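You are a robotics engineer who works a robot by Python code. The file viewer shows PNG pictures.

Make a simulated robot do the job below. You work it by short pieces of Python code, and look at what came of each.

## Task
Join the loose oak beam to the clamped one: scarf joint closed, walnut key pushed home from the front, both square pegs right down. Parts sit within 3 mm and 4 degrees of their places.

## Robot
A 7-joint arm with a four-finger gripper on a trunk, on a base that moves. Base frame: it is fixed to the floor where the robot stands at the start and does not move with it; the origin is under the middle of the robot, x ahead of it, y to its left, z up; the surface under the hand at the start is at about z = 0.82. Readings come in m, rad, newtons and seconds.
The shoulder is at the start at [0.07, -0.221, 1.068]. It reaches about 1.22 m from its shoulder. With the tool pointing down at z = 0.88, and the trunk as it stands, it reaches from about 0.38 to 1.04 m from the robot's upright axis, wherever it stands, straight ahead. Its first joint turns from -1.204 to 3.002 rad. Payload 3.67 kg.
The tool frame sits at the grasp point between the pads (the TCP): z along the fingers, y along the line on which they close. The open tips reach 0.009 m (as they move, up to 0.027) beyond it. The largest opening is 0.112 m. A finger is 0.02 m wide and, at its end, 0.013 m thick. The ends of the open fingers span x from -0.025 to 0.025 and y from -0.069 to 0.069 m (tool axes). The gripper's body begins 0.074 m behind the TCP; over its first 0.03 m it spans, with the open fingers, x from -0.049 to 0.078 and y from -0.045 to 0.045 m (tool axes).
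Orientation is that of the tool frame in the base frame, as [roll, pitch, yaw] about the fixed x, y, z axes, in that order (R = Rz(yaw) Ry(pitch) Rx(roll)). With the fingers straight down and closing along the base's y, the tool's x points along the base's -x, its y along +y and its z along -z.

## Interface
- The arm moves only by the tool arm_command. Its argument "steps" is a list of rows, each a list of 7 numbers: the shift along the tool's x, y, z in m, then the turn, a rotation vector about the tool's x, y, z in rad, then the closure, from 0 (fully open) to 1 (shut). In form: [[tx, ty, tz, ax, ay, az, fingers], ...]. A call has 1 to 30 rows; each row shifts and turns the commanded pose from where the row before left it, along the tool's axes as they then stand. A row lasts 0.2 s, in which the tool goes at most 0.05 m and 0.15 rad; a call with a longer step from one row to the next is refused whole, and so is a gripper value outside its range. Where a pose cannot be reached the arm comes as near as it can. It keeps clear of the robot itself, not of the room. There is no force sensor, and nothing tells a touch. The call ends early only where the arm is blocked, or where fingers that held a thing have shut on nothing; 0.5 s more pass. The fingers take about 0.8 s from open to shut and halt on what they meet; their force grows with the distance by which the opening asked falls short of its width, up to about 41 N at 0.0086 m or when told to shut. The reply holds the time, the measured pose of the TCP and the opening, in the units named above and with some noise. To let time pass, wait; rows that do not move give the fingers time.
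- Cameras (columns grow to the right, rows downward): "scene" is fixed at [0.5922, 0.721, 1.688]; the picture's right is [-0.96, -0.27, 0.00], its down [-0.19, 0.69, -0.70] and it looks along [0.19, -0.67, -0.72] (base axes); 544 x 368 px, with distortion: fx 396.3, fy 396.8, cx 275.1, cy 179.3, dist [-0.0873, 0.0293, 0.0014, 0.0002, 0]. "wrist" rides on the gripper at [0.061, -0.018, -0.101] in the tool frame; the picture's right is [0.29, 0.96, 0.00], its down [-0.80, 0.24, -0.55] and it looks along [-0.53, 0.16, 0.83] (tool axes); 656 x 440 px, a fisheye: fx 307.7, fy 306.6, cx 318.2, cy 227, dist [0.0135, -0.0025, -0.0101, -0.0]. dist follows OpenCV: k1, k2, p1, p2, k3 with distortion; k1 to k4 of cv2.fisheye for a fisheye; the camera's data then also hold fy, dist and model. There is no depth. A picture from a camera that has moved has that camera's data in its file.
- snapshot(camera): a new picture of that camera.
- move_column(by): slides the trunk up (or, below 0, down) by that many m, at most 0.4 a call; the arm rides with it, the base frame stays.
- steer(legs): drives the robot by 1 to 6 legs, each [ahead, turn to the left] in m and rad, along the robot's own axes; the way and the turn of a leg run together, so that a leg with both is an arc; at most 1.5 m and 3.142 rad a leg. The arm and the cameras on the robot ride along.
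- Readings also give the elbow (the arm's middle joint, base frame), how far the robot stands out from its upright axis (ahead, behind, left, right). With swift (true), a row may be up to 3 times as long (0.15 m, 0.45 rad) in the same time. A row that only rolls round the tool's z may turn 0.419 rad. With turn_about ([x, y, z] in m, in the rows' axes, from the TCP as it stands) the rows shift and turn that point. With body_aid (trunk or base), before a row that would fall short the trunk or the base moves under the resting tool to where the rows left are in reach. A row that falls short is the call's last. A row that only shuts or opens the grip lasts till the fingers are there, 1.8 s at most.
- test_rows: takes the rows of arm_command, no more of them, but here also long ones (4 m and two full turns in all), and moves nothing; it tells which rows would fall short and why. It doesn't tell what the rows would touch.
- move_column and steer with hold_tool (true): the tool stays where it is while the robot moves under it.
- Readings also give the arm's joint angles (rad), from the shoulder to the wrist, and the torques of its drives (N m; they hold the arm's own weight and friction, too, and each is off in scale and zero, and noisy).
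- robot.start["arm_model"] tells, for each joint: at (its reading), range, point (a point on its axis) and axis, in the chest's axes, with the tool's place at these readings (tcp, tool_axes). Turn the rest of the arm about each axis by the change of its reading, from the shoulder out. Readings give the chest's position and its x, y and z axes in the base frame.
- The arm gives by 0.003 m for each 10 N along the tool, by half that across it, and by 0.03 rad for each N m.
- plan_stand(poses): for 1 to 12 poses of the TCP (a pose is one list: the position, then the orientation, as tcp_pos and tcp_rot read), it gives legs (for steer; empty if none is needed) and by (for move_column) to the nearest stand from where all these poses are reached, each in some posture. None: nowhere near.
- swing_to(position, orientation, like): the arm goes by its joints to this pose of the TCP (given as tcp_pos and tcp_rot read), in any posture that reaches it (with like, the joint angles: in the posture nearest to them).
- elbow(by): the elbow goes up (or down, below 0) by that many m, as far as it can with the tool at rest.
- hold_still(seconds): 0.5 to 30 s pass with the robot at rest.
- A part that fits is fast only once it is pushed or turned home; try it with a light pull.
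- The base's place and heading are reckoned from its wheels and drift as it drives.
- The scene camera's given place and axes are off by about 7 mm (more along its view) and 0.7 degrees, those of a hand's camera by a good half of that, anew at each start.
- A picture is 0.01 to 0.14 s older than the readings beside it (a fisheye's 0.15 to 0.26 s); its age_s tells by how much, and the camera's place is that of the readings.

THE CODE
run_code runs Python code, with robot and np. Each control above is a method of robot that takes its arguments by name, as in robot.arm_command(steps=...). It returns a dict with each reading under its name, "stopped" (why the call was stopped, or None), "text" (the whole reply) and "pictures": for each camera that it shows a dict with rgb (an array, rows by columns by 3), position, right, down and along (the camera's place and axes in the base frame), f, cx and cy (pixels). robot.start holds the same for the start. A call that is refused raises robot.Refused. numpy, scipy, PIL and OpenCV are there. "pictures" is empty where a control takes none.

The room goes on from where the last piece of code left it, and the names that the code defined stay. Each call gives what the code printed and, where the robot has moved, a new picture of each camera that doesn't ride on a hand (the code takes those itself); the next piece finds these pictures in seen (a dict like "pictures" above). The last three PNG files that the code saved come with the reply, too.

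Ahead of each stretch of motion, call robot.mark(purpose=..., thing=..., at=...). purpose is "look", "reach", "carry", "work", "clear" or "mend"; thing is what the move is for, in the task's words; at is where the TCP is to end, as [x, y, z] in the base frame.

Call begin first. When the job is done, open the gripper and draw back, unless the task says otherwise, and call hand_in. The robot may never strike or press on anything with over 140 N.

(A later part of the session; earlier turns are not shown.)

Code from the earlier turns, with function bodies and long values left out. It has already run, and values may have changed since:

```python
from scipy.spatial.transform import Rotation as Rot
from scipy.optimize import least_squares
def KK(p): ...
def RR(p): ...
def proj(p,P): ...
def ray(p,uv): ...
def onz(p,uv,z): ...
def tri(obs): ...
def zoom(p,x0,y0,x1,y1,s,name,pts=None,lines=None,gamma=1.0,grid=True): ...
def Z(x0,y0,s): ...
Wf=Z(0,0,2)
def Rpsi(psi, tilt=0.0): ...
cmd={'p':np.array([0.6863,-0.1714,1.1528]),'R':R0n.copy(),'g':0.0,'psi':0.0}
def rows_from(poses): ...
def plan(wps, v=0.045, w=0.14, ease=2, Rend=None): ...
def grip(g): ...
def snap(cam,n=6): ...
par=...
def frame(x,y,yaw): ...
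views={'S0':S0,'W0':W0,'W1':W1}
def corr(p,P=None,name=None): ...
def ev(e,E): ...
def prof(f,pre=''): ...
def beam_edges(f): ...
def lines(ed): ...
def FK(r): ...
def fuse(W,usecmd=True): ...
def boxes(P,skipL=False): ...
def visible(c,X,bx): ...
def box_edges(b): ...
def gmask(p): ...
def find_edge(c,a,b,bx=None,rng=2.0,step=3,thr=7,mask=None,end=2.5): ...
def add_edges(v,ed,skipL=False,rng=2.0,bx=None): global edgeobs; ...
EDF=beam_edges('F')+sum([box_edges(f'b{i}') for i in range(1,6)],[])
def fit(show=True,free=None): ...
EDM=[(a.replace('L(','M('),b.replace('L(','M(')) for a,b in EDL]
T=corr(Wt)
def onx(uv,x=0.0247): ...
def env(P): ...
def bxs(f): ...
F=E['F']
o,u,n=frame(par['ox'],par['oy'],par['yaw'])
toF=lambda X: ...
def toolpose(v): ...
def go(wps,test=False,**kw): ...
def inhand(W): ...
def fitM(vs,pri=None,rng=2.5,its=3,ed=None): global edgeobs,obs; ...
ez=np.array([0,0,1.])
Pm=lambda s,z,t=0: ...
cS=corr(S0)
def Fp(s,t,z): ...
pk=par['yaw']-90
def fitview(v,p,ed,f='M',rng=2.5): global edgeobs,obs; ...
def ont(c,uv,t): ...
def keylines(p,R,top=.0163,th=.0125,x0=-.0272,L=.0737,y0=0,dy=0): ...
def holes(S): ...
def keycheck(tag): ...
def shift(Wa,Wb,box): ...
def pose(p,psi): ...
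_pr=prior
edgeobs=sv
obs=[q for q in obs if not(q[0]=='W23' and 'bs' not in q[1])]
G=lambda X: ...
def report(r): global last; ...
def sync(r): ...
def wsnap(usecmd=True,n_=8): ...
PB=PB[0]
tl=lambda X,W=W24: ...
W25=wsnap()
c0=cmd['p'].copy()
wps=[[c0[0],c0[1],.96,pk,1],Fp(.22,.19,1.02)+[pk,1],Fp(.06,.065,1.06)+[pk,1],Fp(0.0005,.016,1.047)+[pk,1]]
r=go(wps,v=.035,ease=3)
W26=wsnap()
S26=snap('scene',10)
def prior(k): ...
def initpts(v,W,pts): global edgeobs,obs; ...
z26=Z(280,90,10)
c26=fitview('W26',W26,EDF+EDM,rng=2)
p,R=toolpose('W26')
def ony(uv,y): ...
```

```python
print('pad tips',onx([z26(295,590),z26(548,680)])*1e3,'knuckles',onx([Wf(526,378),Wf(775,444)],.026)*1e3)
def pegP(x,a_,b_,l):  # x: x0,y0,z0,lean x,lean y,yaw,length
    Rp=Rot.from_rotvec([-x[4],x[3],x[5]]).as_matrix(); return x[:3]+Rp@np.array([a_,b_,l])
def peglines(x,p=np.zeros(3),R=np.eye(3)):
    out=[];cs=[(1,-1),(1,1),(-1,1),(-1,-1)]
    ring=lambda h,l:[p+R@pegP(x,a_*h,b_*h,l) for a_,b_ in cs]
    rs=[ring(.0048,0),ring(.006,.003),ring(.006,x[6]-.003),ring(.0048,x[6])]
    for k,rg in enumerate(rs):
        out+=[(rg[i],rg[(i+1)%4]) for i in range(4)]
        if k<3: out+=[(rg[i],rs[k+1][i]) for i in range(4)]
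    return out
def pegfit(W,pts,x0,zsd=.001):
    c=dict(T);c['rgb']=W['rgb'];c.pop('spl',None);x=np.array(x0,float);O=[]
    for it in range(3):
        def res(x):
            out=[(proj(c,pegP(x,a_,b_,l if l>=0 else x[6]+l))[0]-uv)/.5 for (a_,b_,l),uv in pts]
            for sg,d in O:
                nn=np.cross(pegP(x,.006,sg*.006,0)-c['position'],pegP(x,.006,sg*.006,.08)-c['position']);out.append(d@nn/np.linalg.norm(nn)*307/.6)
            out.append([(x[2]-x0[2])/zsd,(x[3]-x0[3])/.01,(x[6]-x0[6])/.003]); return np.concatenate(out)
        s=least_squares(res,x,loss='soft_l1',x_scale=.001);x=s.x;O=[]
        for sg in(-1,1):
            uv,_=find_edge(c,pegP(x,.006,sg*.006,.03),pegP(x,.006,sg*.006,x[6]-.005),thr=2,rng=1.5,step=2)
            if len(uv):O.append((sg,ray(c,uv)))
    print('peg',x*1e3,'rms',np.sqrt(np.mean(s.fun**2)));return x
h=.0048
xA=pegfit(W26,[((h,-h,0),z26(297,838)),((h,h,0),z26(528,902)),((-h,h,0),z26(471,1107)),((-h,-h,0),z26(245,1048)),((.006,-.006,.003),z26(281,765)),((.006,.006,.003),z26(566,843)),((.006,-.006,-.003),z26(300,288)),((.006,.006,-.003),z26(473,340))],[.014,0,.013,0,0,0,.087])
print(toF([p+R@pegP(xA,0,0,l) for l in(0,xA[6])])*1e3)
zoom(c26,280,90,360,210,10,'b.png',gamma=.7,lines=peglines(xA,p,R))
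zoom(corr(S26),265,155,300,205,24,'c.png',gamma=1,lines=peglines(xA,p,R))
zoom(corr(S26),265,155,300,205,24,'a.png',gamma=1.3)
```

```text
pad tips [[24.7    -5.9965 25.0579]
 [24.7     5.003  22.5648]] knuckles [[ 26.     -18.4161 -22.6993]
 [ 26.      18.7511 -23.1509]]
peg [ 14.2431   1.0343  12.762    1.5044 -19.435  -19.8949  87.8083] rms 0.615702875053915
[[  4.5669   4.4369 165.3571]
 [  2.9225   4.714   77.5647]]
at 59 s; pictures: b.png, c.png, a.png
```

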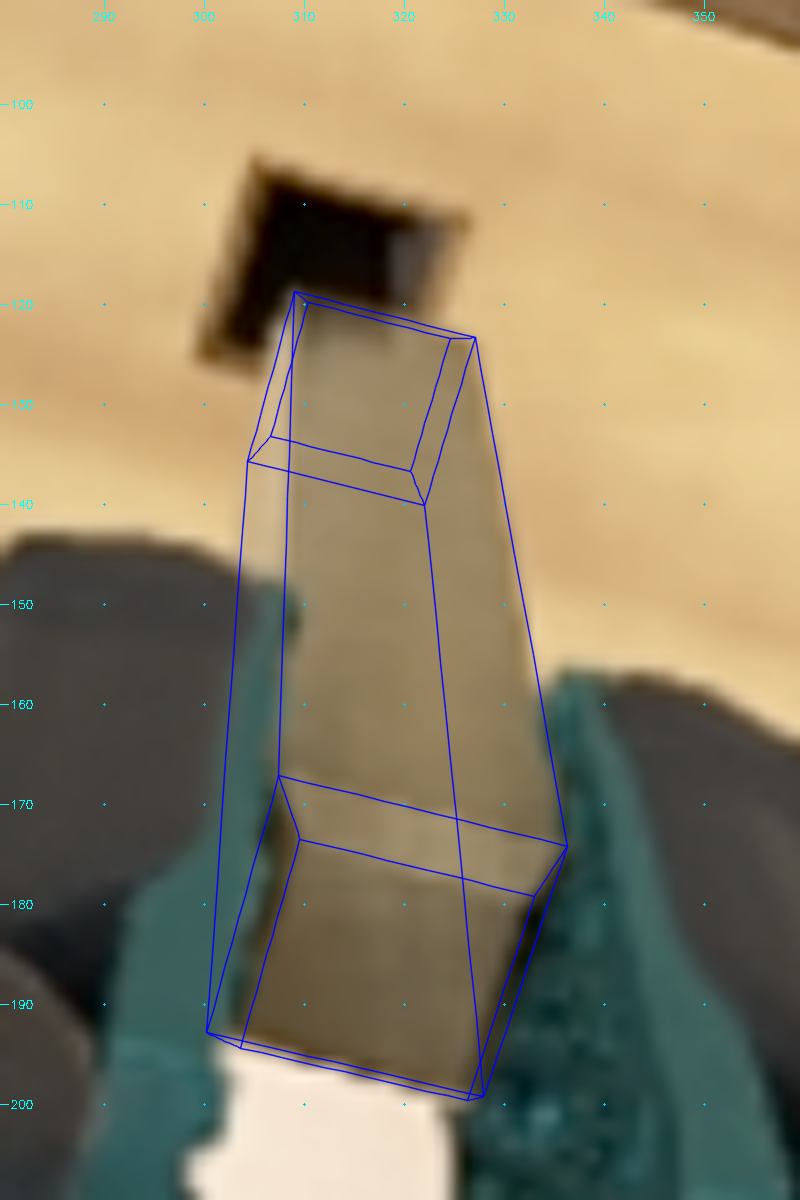

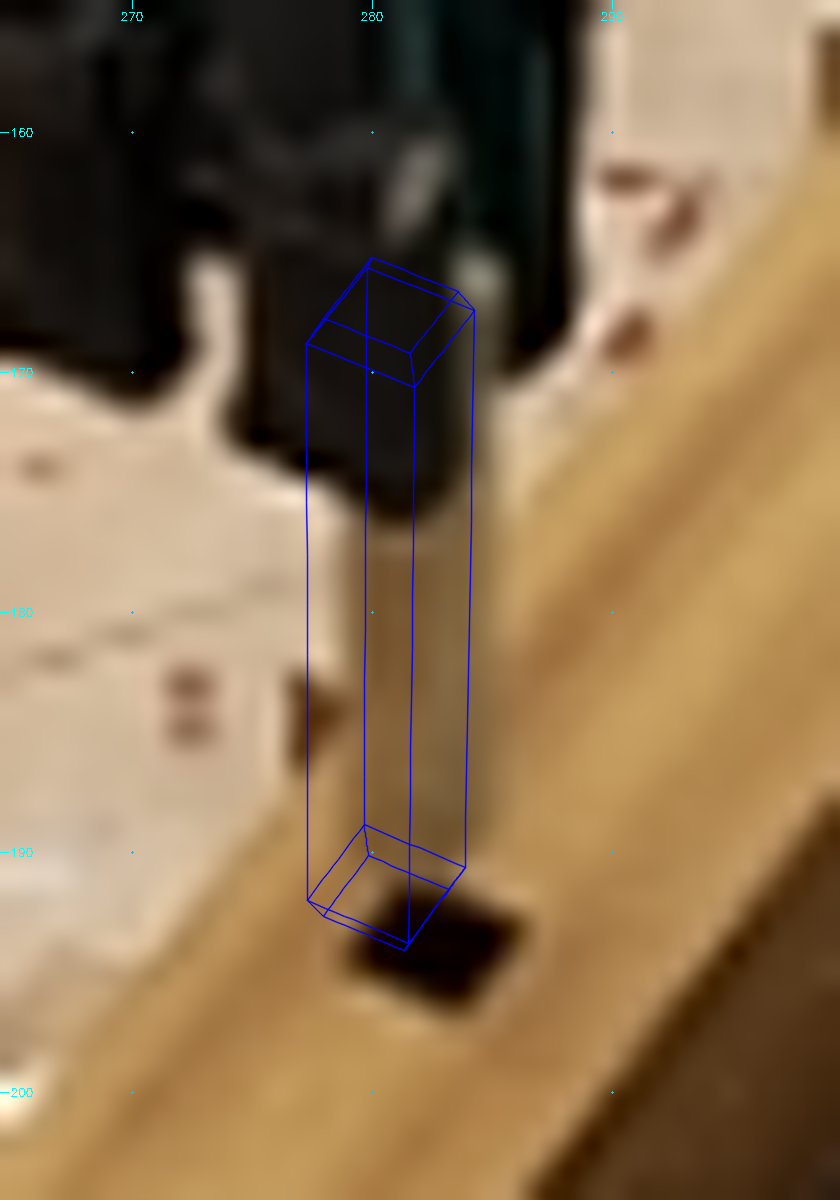

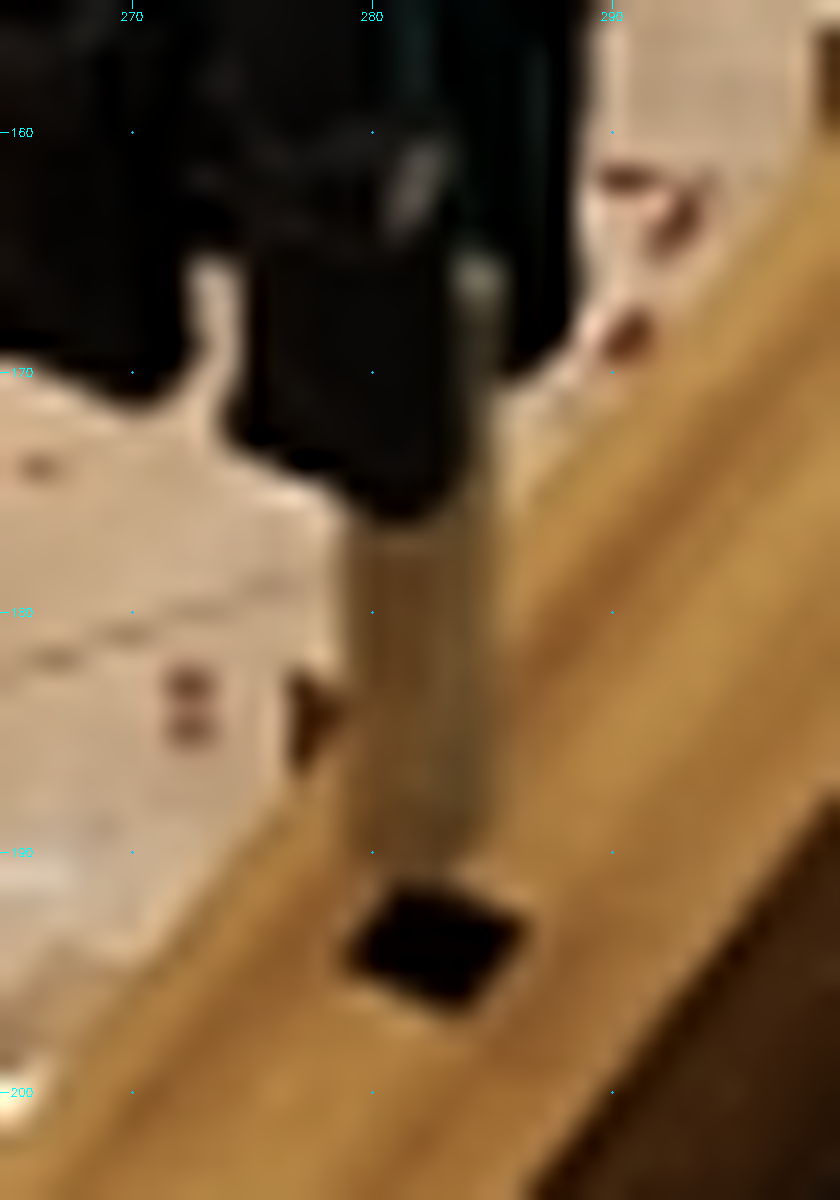

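```python
def pegP(x,a_,b_,l):
    k=x[7] if len(x)>7 else 1
    Rp=Rot.from_rotvec([-x[4],x[3],x[5]]).as_matrix(); return x[:3]+Rp@np.array([a_*k,b_*k,l])
def pegfit(W,S,p,R,pts,x0,Lsd=.003,ksd=.03,lr=(.05,.072)):
    c=dict(T);c['rgb']=W['rgb'];c.pop('spl',None);x=np.array(x0,float);O=[];OS=[];cs=corr(S)
    for it in range(4):
        def res(x):
            out=[(proj(c,pegP(x,a_,b_,l if l>=0 else x[6]+l))[0]-uv)/.5 for (a_,b_,l),uv in pts]
            for sg,d in O:
                nn=np.cross(pegP(x,.006,sg*.006,0)-c['position'],pegP(x,.006,sg*.006,.08)-c['position']);out.append(d@nn/np.linalg.norm(nn)*307/.6)
            for sg,d in OS:
                nn=np.cross(p+R@pegP(x,sg*.006,-sg*.006,0)-cs['position'],p+R@pegP(x,sg*.006,-sg*.006,.08)-cs['position']);out.append(d@nn/np.linalg.norm(nn)*396/.15/np.sqrt(len(d)))
            out.append([(x[2]-x0[2])/.002,(x[3]-x0[3])/.01,(x[6]-x0[6])/Lsd,(x[7]-x0[7])/ksd,(x[1]+x[4]*.012)/.0003]); return np.concatenate(out)
        s=least_squares(res,x,x_scale=.001);x=s.x;O=[];OS=[]
        for sg in(-1,1):
            uv,_=find_edge(c,pegP(x,.006,sg*.006,.03),pegP(x,.006,sg*.006,x[6]-.005),thr=2,rng=1.2,step=2)
            if len(uv):O.append((sg,ray(c,uv)))
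            uv,of=find_edge(cs,p+R@pegP(x,sg*.006,-sg*.006,.025),p+R@pegP(x,sg*.006,-sg*.006,.048),thr=3,rng=2,step=1,end=.5)
            if len(uv):OS.append((sg,ray(cs,uv)))
            if it==3: print(of)
    print('peg',x*1e3,'rms',np.sqrt(np.mean(s.fun**2)));print(toF([p+R@pegP(x,0,0,l) for l in(0,x[6])])*1e3);return x
ptsA=[((h,-h,0),z26(297,838)),((h,h,0),z26(528,902)),((-h,h,0),z26(471,1107)),((-h,-h,0),z26(245,1048)),((.006,-.006,.003),z26(281,765)),((.006,.006,.003),z26(566,843)),((.006,-.006,-.003),z26(300,288)),((.006,.006,-.003),z26(473,340))]
xA=pegfit(W26,S26,p,R,ptsA,[.016,0,.010,0,0,0,.085,.98])
zoom(corr(S26),265,155,300,205,24,'c.png',gamma=1,lines=peglines(xA,p,R)+[(p+R@np.array(a_),p+R@np.array(b_)) for a_,b_ in[((x,y,.0),(x,y,.024)) for x,y in((.025,.019),(.005,.019),(-.005,.019),(-.025,.019),(.025,-.019))]])
```

```text
[ 0.2  0.  -0.1 -0.1 -0.1 -0.1]
[ 0.1  0.   0.  -0.1 -0.2 -0.1]
peg [ 16.7306   0.2684   7.3918   0.7424 -19.1118 -14.7709  84.1509 954.9123] rms 0.5584704916072989
[[  3.7883   1.9286 170.7157]
 [  2.2405   2.2538  86.5797]]
at 59 s; pictures: c.png
```

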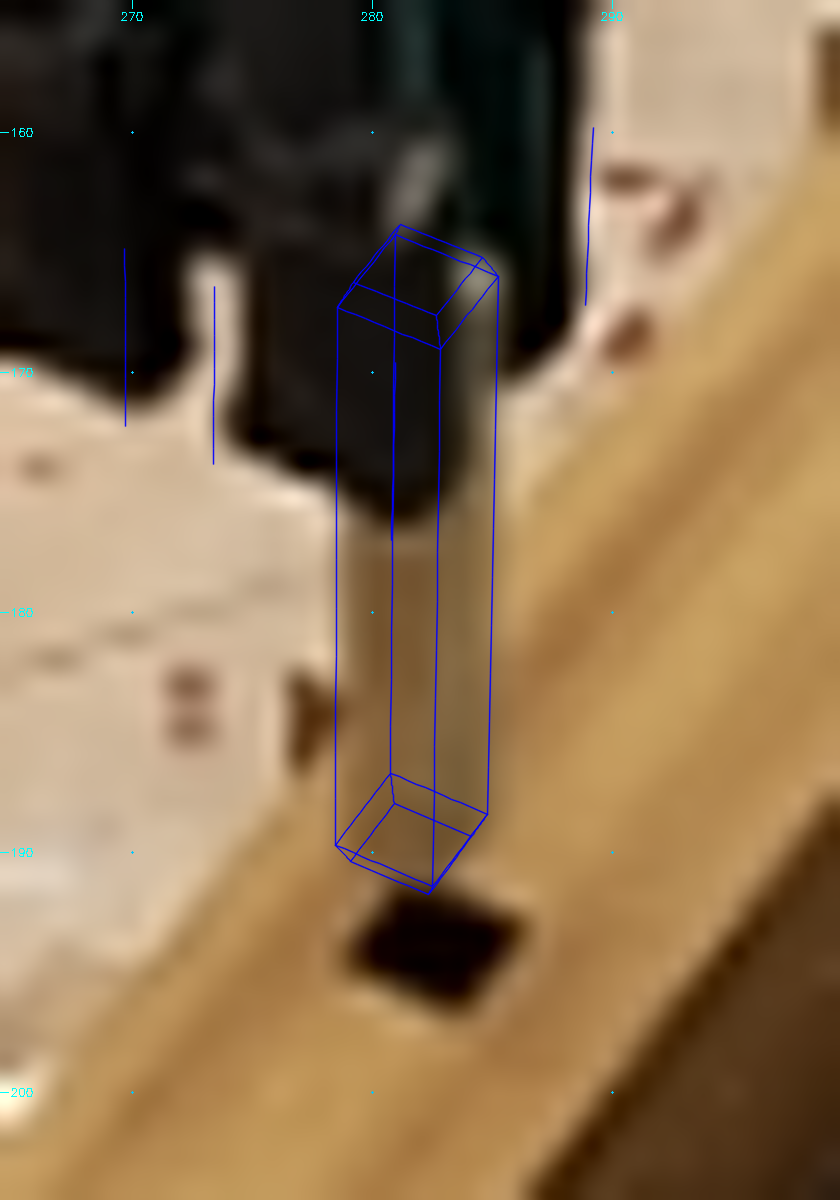

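```python
tg=cmd['p']-u*.0043-n*.0019-ez*.014
r=go([list(tg)+[pk-.7,1]],v=.007,ease=1,Rend=[-.016,0,0])
def pegcheck(tag,x,s_):
    W=wsnap(); S=snap('scene',10); views[tag]=W
    for i in range(6): par[f'{tag}n{i}']=par[f'{pegcheck.prev}n{i}']
    c=fitview(tag,W,EDF+EDM,rng=3.5); c=fitview(tag,W,EDF+EDM,rng=2); pegcheck.prev=tag
    p,R=toolpose(tag);print('tool',toF(p)*1e3,Rot.from_matrix(R@Rpsi(pk).T).as_rotvec()*1e3,toF(cmd['p'])*1e3)
    print('peg top/bottom',toF([p+R@pegP(x,0,0,l) for l in(0,x[6])])*1e3)
    zoom(c,0,0,656,440,2,'a.png',gamma=.7)
    zoom(c,275,90,365,210,10,'b.png',gamma=.7,lines=peglines(x,p,R)[16:20])
    uu,vv=proj(cS,F(s_,0,.07))[0].astype(int)
    zoom(corr(S),uu-25,vv-45,uu+25,vv+15,18,'c.png',gamma=.9,lines=peglines(x,p,R)[12:16])
    return W,S,p,R
pegcheck.prev='W26'
W27,S27,p,R=pegcheck('W27',xA,0)
```

```text
t 60.5 stopped None tcp [0.7646 0.0613 1.0341] err mm [-1.7 -0.7  1.1] rot err mrad [-3.5 -1.7  2.4] gap 0.012
 q [2.477, 0.538, 0.88, 2.037, -0.915, -1.173, 1.569] tau [38.47, -6.19, 13.73, -11.1, 0.61, 0.31, -0.14] chest [0.1583, 0.0153, 1.0664]
rms 0.6428128781743404 W27n0=2.53(0.13), W27n1=3.02(0.18), W27n2=1.80(0.12), W27n3=-0.95(0.82), W27n4=-0.10(0.37), W27n5=-0.79(0.25)
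716
rms 0.6483679882598804 W27n0=2.52(0.13), W27n1=3.02(0.18), W27n2=1.81(0.12), W27n3=-0.91(0.82), W27n4=-0.10(0.37), W27n5=-0.78(0.25)
715
tool [[ -0.9915  16.3795 166.2235]] [ 12.5349  -6.2372 -10.241 ] [[ -3.8     14.1    165.0937]]
peg top/bottom [[ -0.45    -0.3271 158.7924]
 [ -0.9028  -0.1631  74.6429]]
at 60 s; pictures: scene, a.png, b.png, c.png
```

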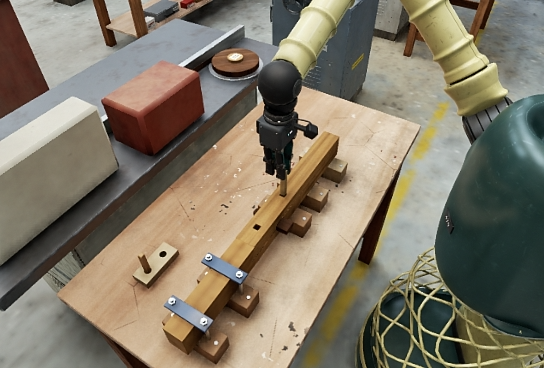

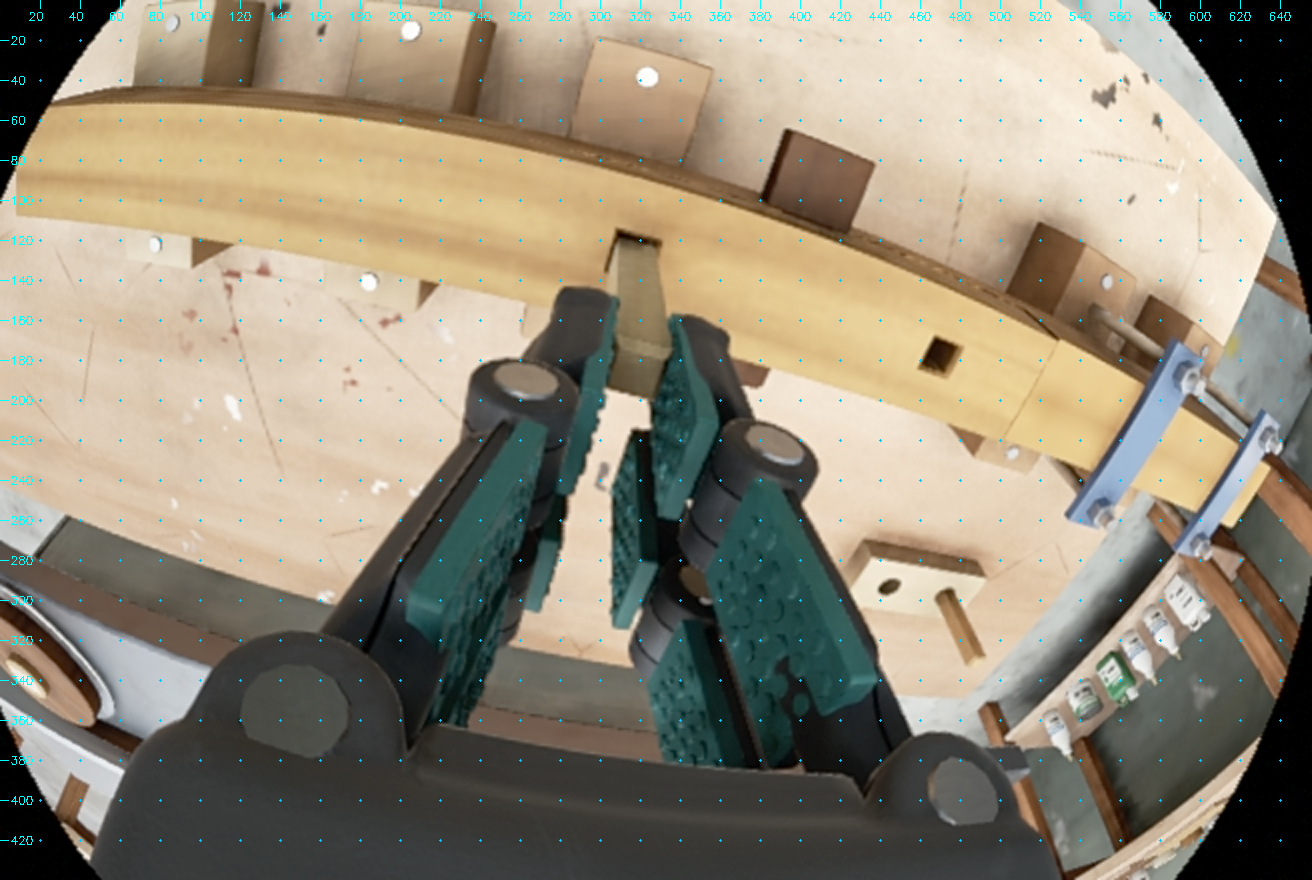

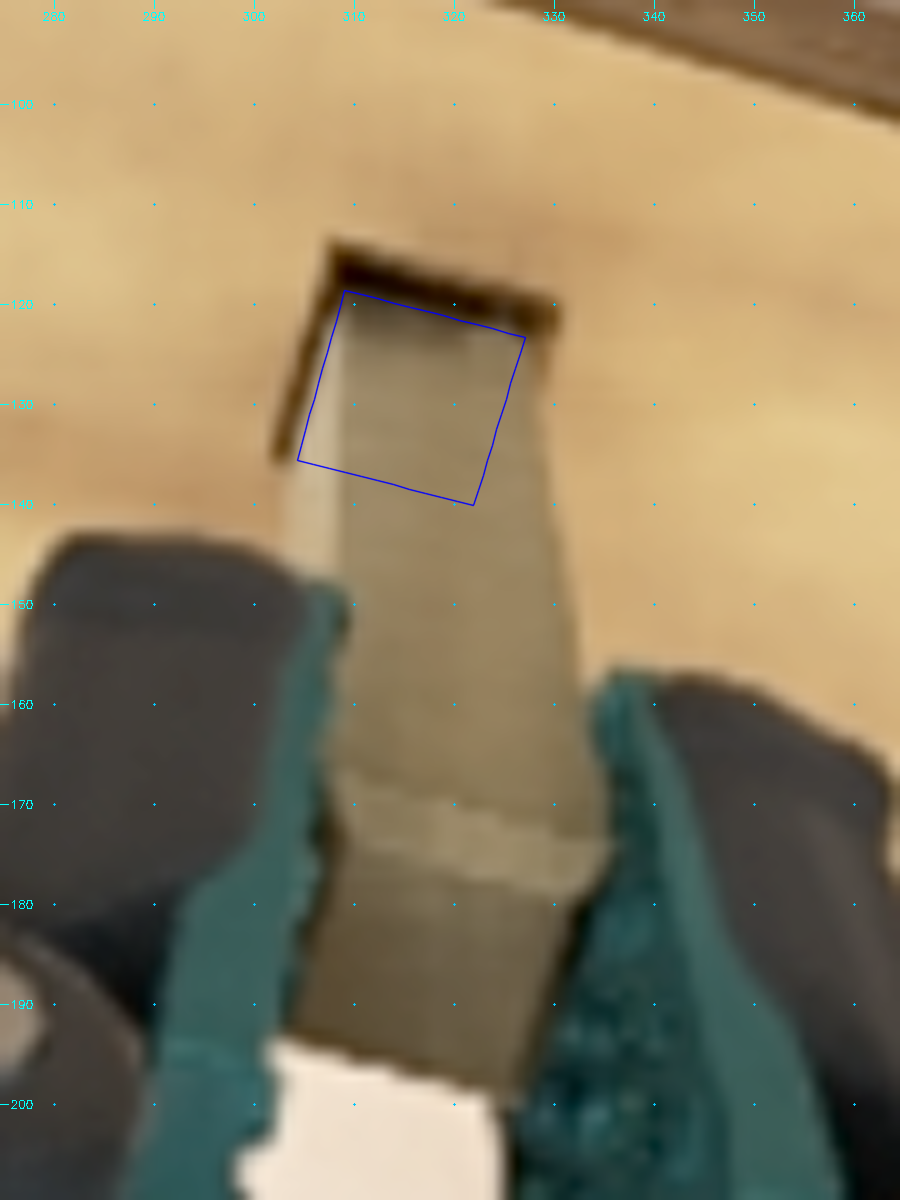

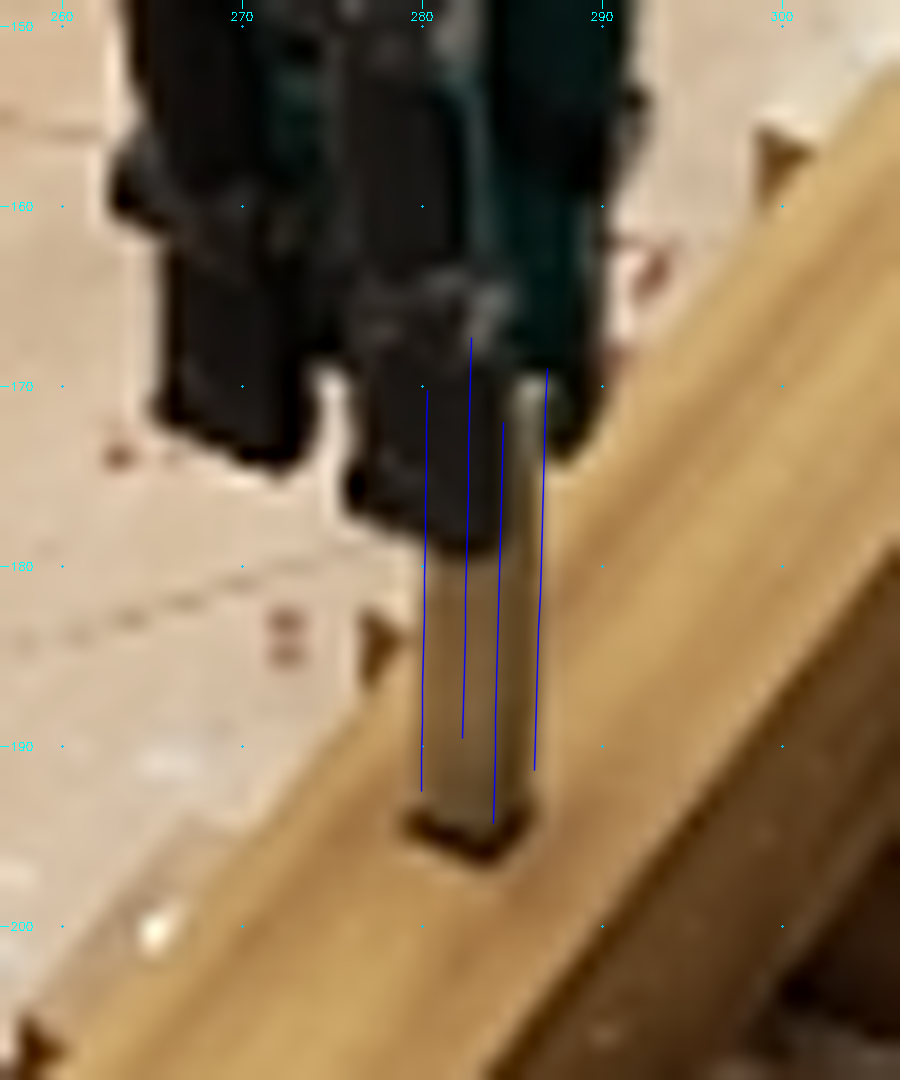

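```python
pb=cmd['p']+u*.0005+n*.0004; pps=cmd['psi']
robot.mark(purpose='work',thing='square peg',at=list(pb-ez*.065))
r=go([list(pb-ez*.003)+[pps,1],list(pb-ez*.052)+[pps,1]],v=.007,ease=2)
W28,S28,p,R=pegcheck('W28',xA,0)
print(shift(W27,W28,(305,160,335,200)))
```

```text
t 62.8 stopped None tcp [0.7646 0.0617 0.982 ] err mm [-2.2 -0.6  1. ] rot err mrad [0.5 1.3 0.4] gap 0.012
 q [2.419, 0.529, 0.846, 2.072, -0.983, -1.093, 1.607] tau [41.19, -6.62, 12.63, -9.73, 0.32, 0.1, 0.07] chest [0.158, 0.015, 1.0677]
rms 0.7330140992621544 W28n0=1.40(0.13), W28n1=3.37(0.14), W28n2=1.62(0.10), W28n3=0.65(0.81), W28n4=0.96(0.44), W28n5=0.22(0.28)
714
rms 0.7367837478005245 W28n0=1.40(0.14), W28n1=3.35(0.14), W28n2=1.61(0.10), W28n3=0.55(0.81), W28n4=0.97(0.44), W28n5=0.23(0.28)
712
tool [[ -1.411   16.5777 114.1736]] [ 17.1992  -2.4236 -12.237 ] [[ -3.3     14.5    113.0937]]
peg top/bottom [[ -0.8109  -0.1641 106.8268]
 [ -0.9683  -0.4141  22.6764]]
[-0.8342  3.0561]
at 63 s; pictures: scene, a.png, b.png, c.png
```

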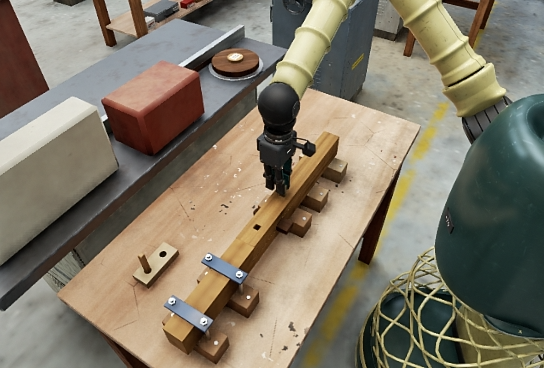

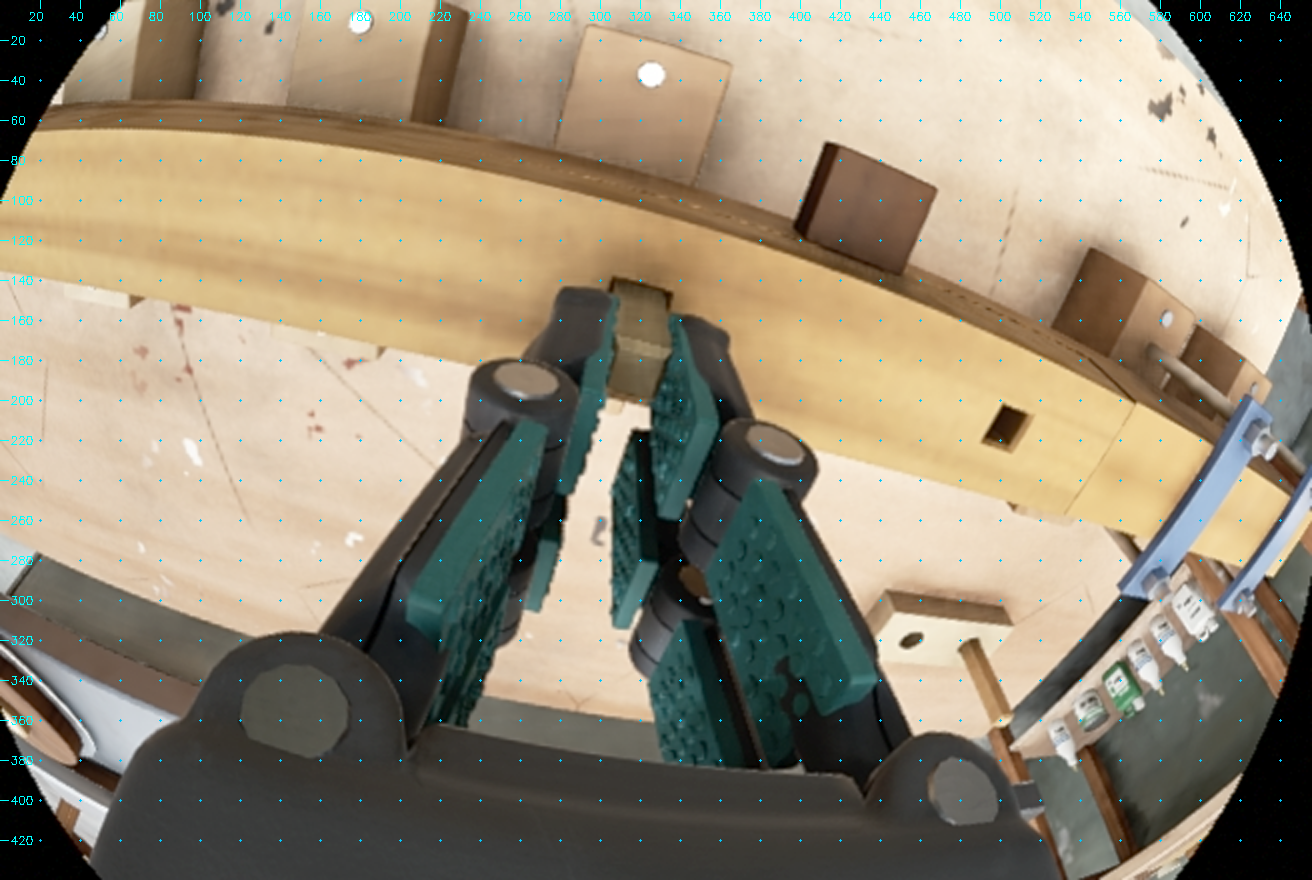

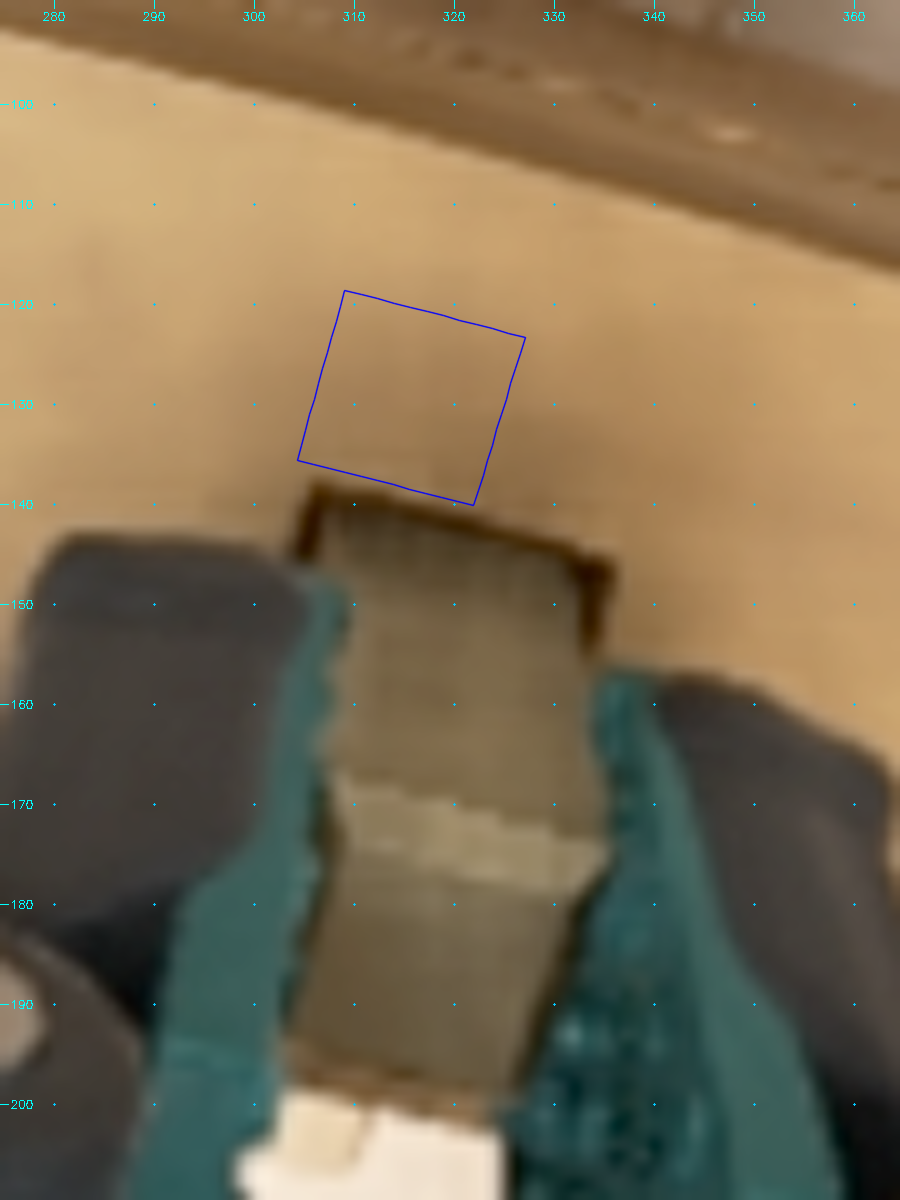

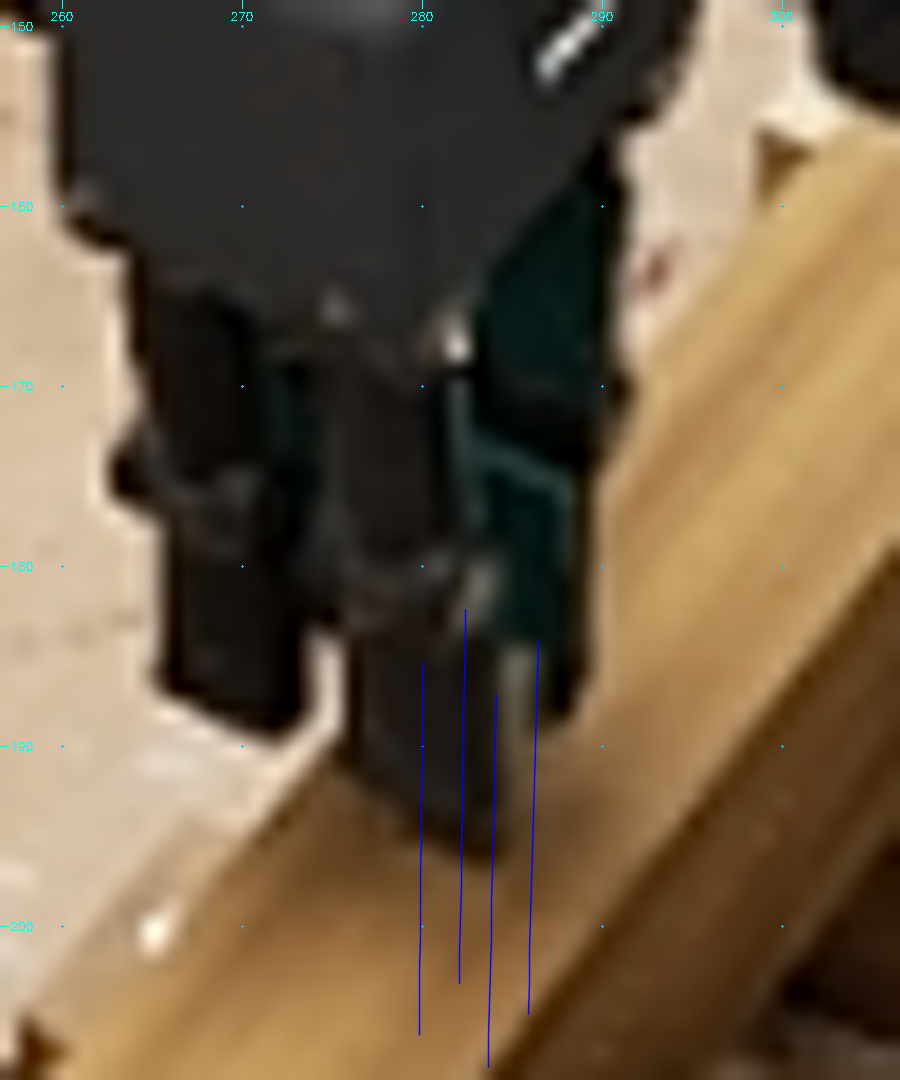

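```python
pb=pb+u*.0003+n*.0002
r=go([list(pb-ez*.068)+[pps,1]],v=.004,ease=1)
W29,S29,p,R=pegcheck('W29',xA,0)
print(shift(W28,W29,(310,162,332,188)))
```

```text
t 64.0 stopped None tcp [0.7672 0.0623 0.9725] err mm [ 0.1 -0.3  7.5] rot err mrad [0.5 1.3 0.4] gap 0.012
 q [2.41, 0.522, 0.833, 2.075, -0.993, -1.073, 1.611] tau [30.66, -8.12, 7.06, -5.64, 0.45, 0.08, -0.19] chest [0.1585, 0.0154, 1.0678]
rms 0.6480850962061845 W29n0=0.86(0.13), W29n1=2.64(0.15), W29n2=1.33(0.10), W29n3=3.41(0.90), W29n4=2.08(0.42), W29n5=1.63(0.26)
704
rms 0.6434902814579418 W29n0=0.87(0.13), W29n1=2.64(0.15), W29n2=1.34(0.10), W29n3=3.40(0.90), W29n4=2.10(0.42), W29n5=1.62(0.26)
704
tool [[ -1.475   16.6822 101.7139]] [ 19.1655   0.1242 -12.1478] [[-3.     14.7    97.0937]]
peg top/bottom [[-0.8678 -0.0814 94.4176]
 [-0.9212 -0.5814 10.2681]]
[0.2116 0.4941]
at 64 s; pictures: scene, a.png, b.png, c.png
```

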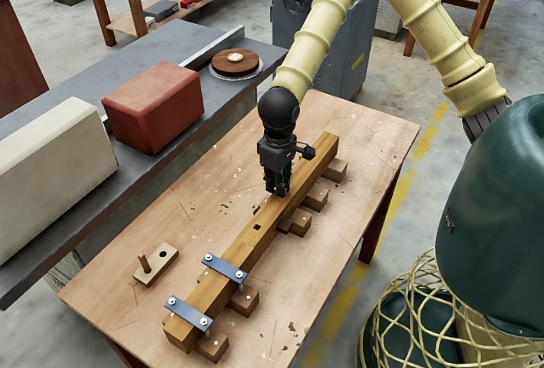

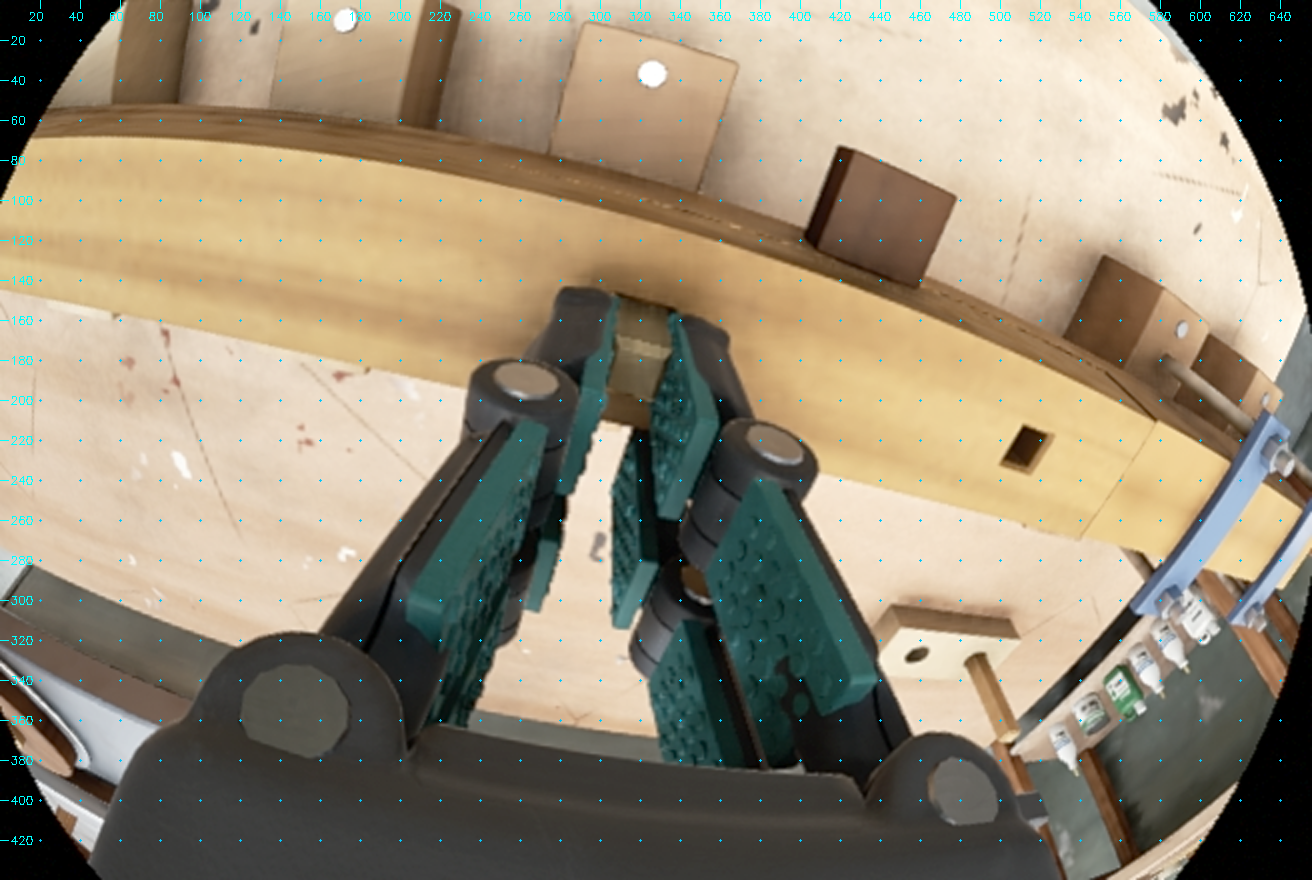

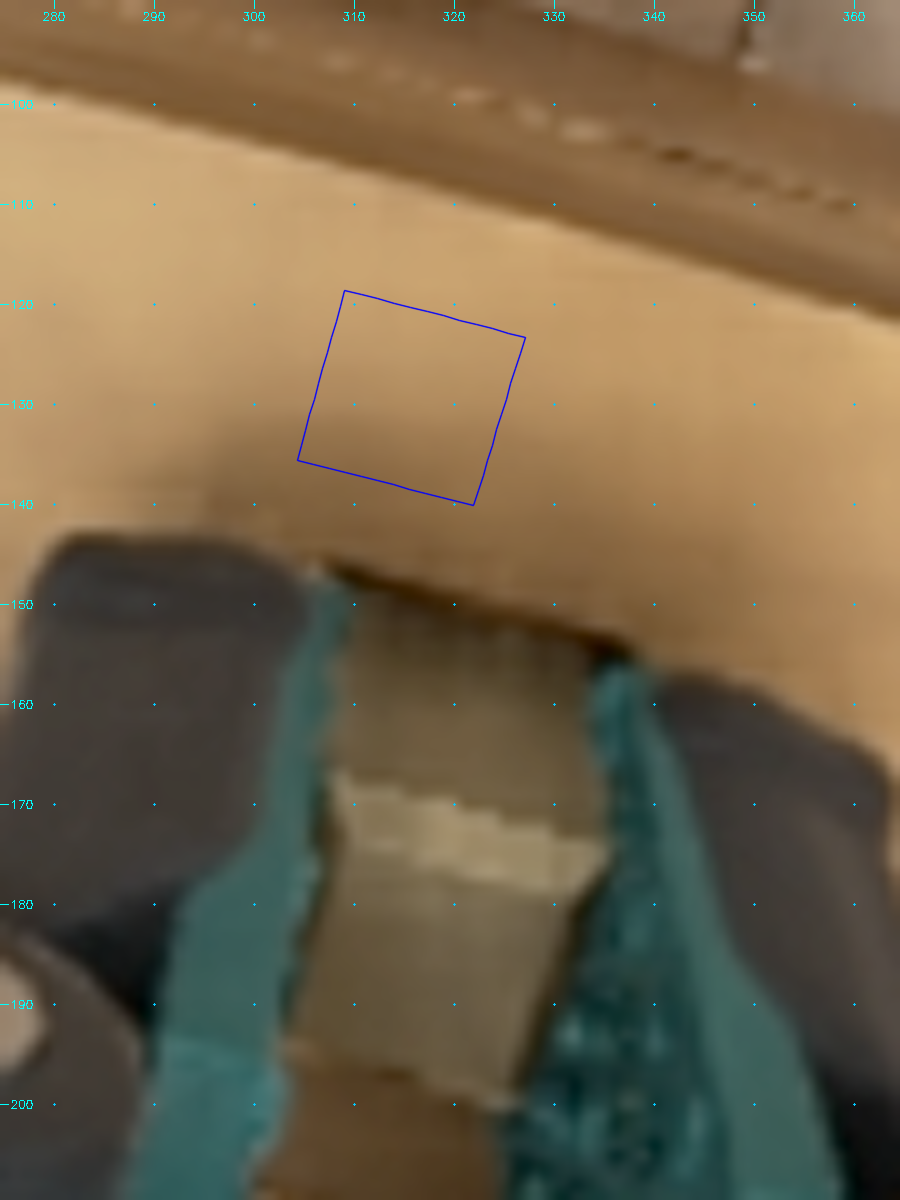

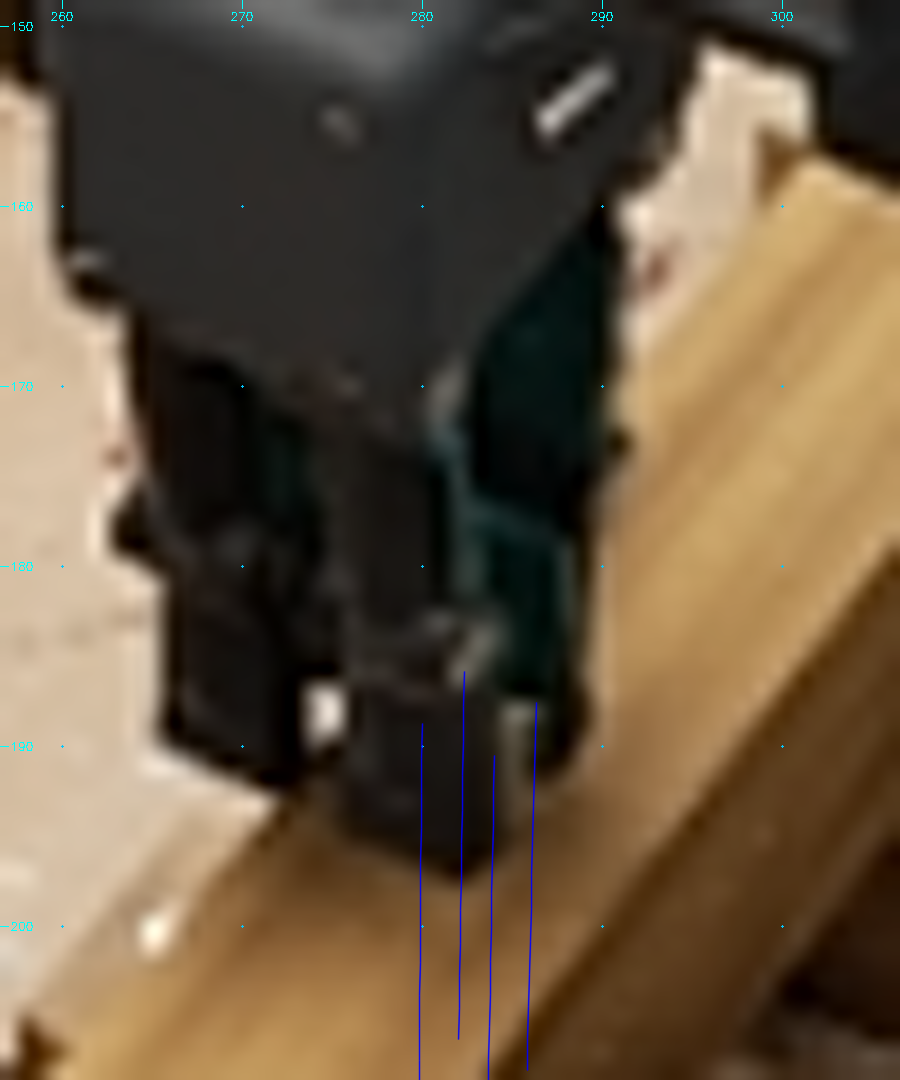

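```python
robot.mark(purpose='clear',thing='square peg',at=list(pb-ez*.02))
r=go([list(pb-ez*.064)+[pps,1]],v=.006,ease=0)
r=grip(.68)
gb=PB+n*.016-u*.0005
robot.mark(purpose='reach',thing='second square peg',at=[gb[0],gb[1],.92])
r=go([list(pb-ez*.022)+[pps,.68],Fp(.06,.07,1.025)+[pps,.68],[gb[0]-.02,gb[1]-.015,.98,pk,.68],[gb[0],gb[1],.95,pk,.68]],v=.04,ease=2,Rend=[0,0,0])
W30=wsnap(); S30=snap('scene',10)
print(holes(S30))
zoom(corr(W30),200,60,420,220,6,'b.png',pts=[PB])
zoom(corr(S30),215,120,365,280,8,'c.png',gamma=.7)
```

```text
t 64.4 stopped None tcp [0.7673 0.0623 0.9726] err mm [ 0.2 -0.3  3.6] rot err mrad [-1.2  2.8  0.4] gap 0.012
 q [2.412, 0.522, 0.833, 2.075, -0.991, -1.073, 1.609] tau [38.23, -6.79, 9.64, -8.21, 0.23, -0.03, -0.08] chest [0.159, 0.0156, 1.0673]
t 65.3 stopped None tcp [0.7662 0.0614 0.9708] err mm [-0.9 -1.2  1.8] rot err mrad [-1.2  2.8  0.4] gap 0.036
 q [2.412, 0.52, 0.831, 2.077, -0.993, -1.07, 1.611] tau [42.0, -5.38, 13.28, -7.77, 0.55, 0.28, -0.18] chest [0.1577, 0.0169, 1.0682]
t 68.4 stopped None tcp [1.0421 0.308  0.9511] err mm [-1.   0.2  1.1] rot err mrad [-0.8 -2.5 -1.8] gap 0.036
 q [1.969, -0.021, 0.929, 0.925, -0.852, -1.358, 1.201] tau [62.32, 4.81, 9.74, -11.48, 0.58, 0.28, -0.18] chest [0.1577, 0.0172, 1.0684]
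[ -2.4473   1.351  119.6938   0.891 ]
at 68 s; pictures: scene, b.png, c.png
```

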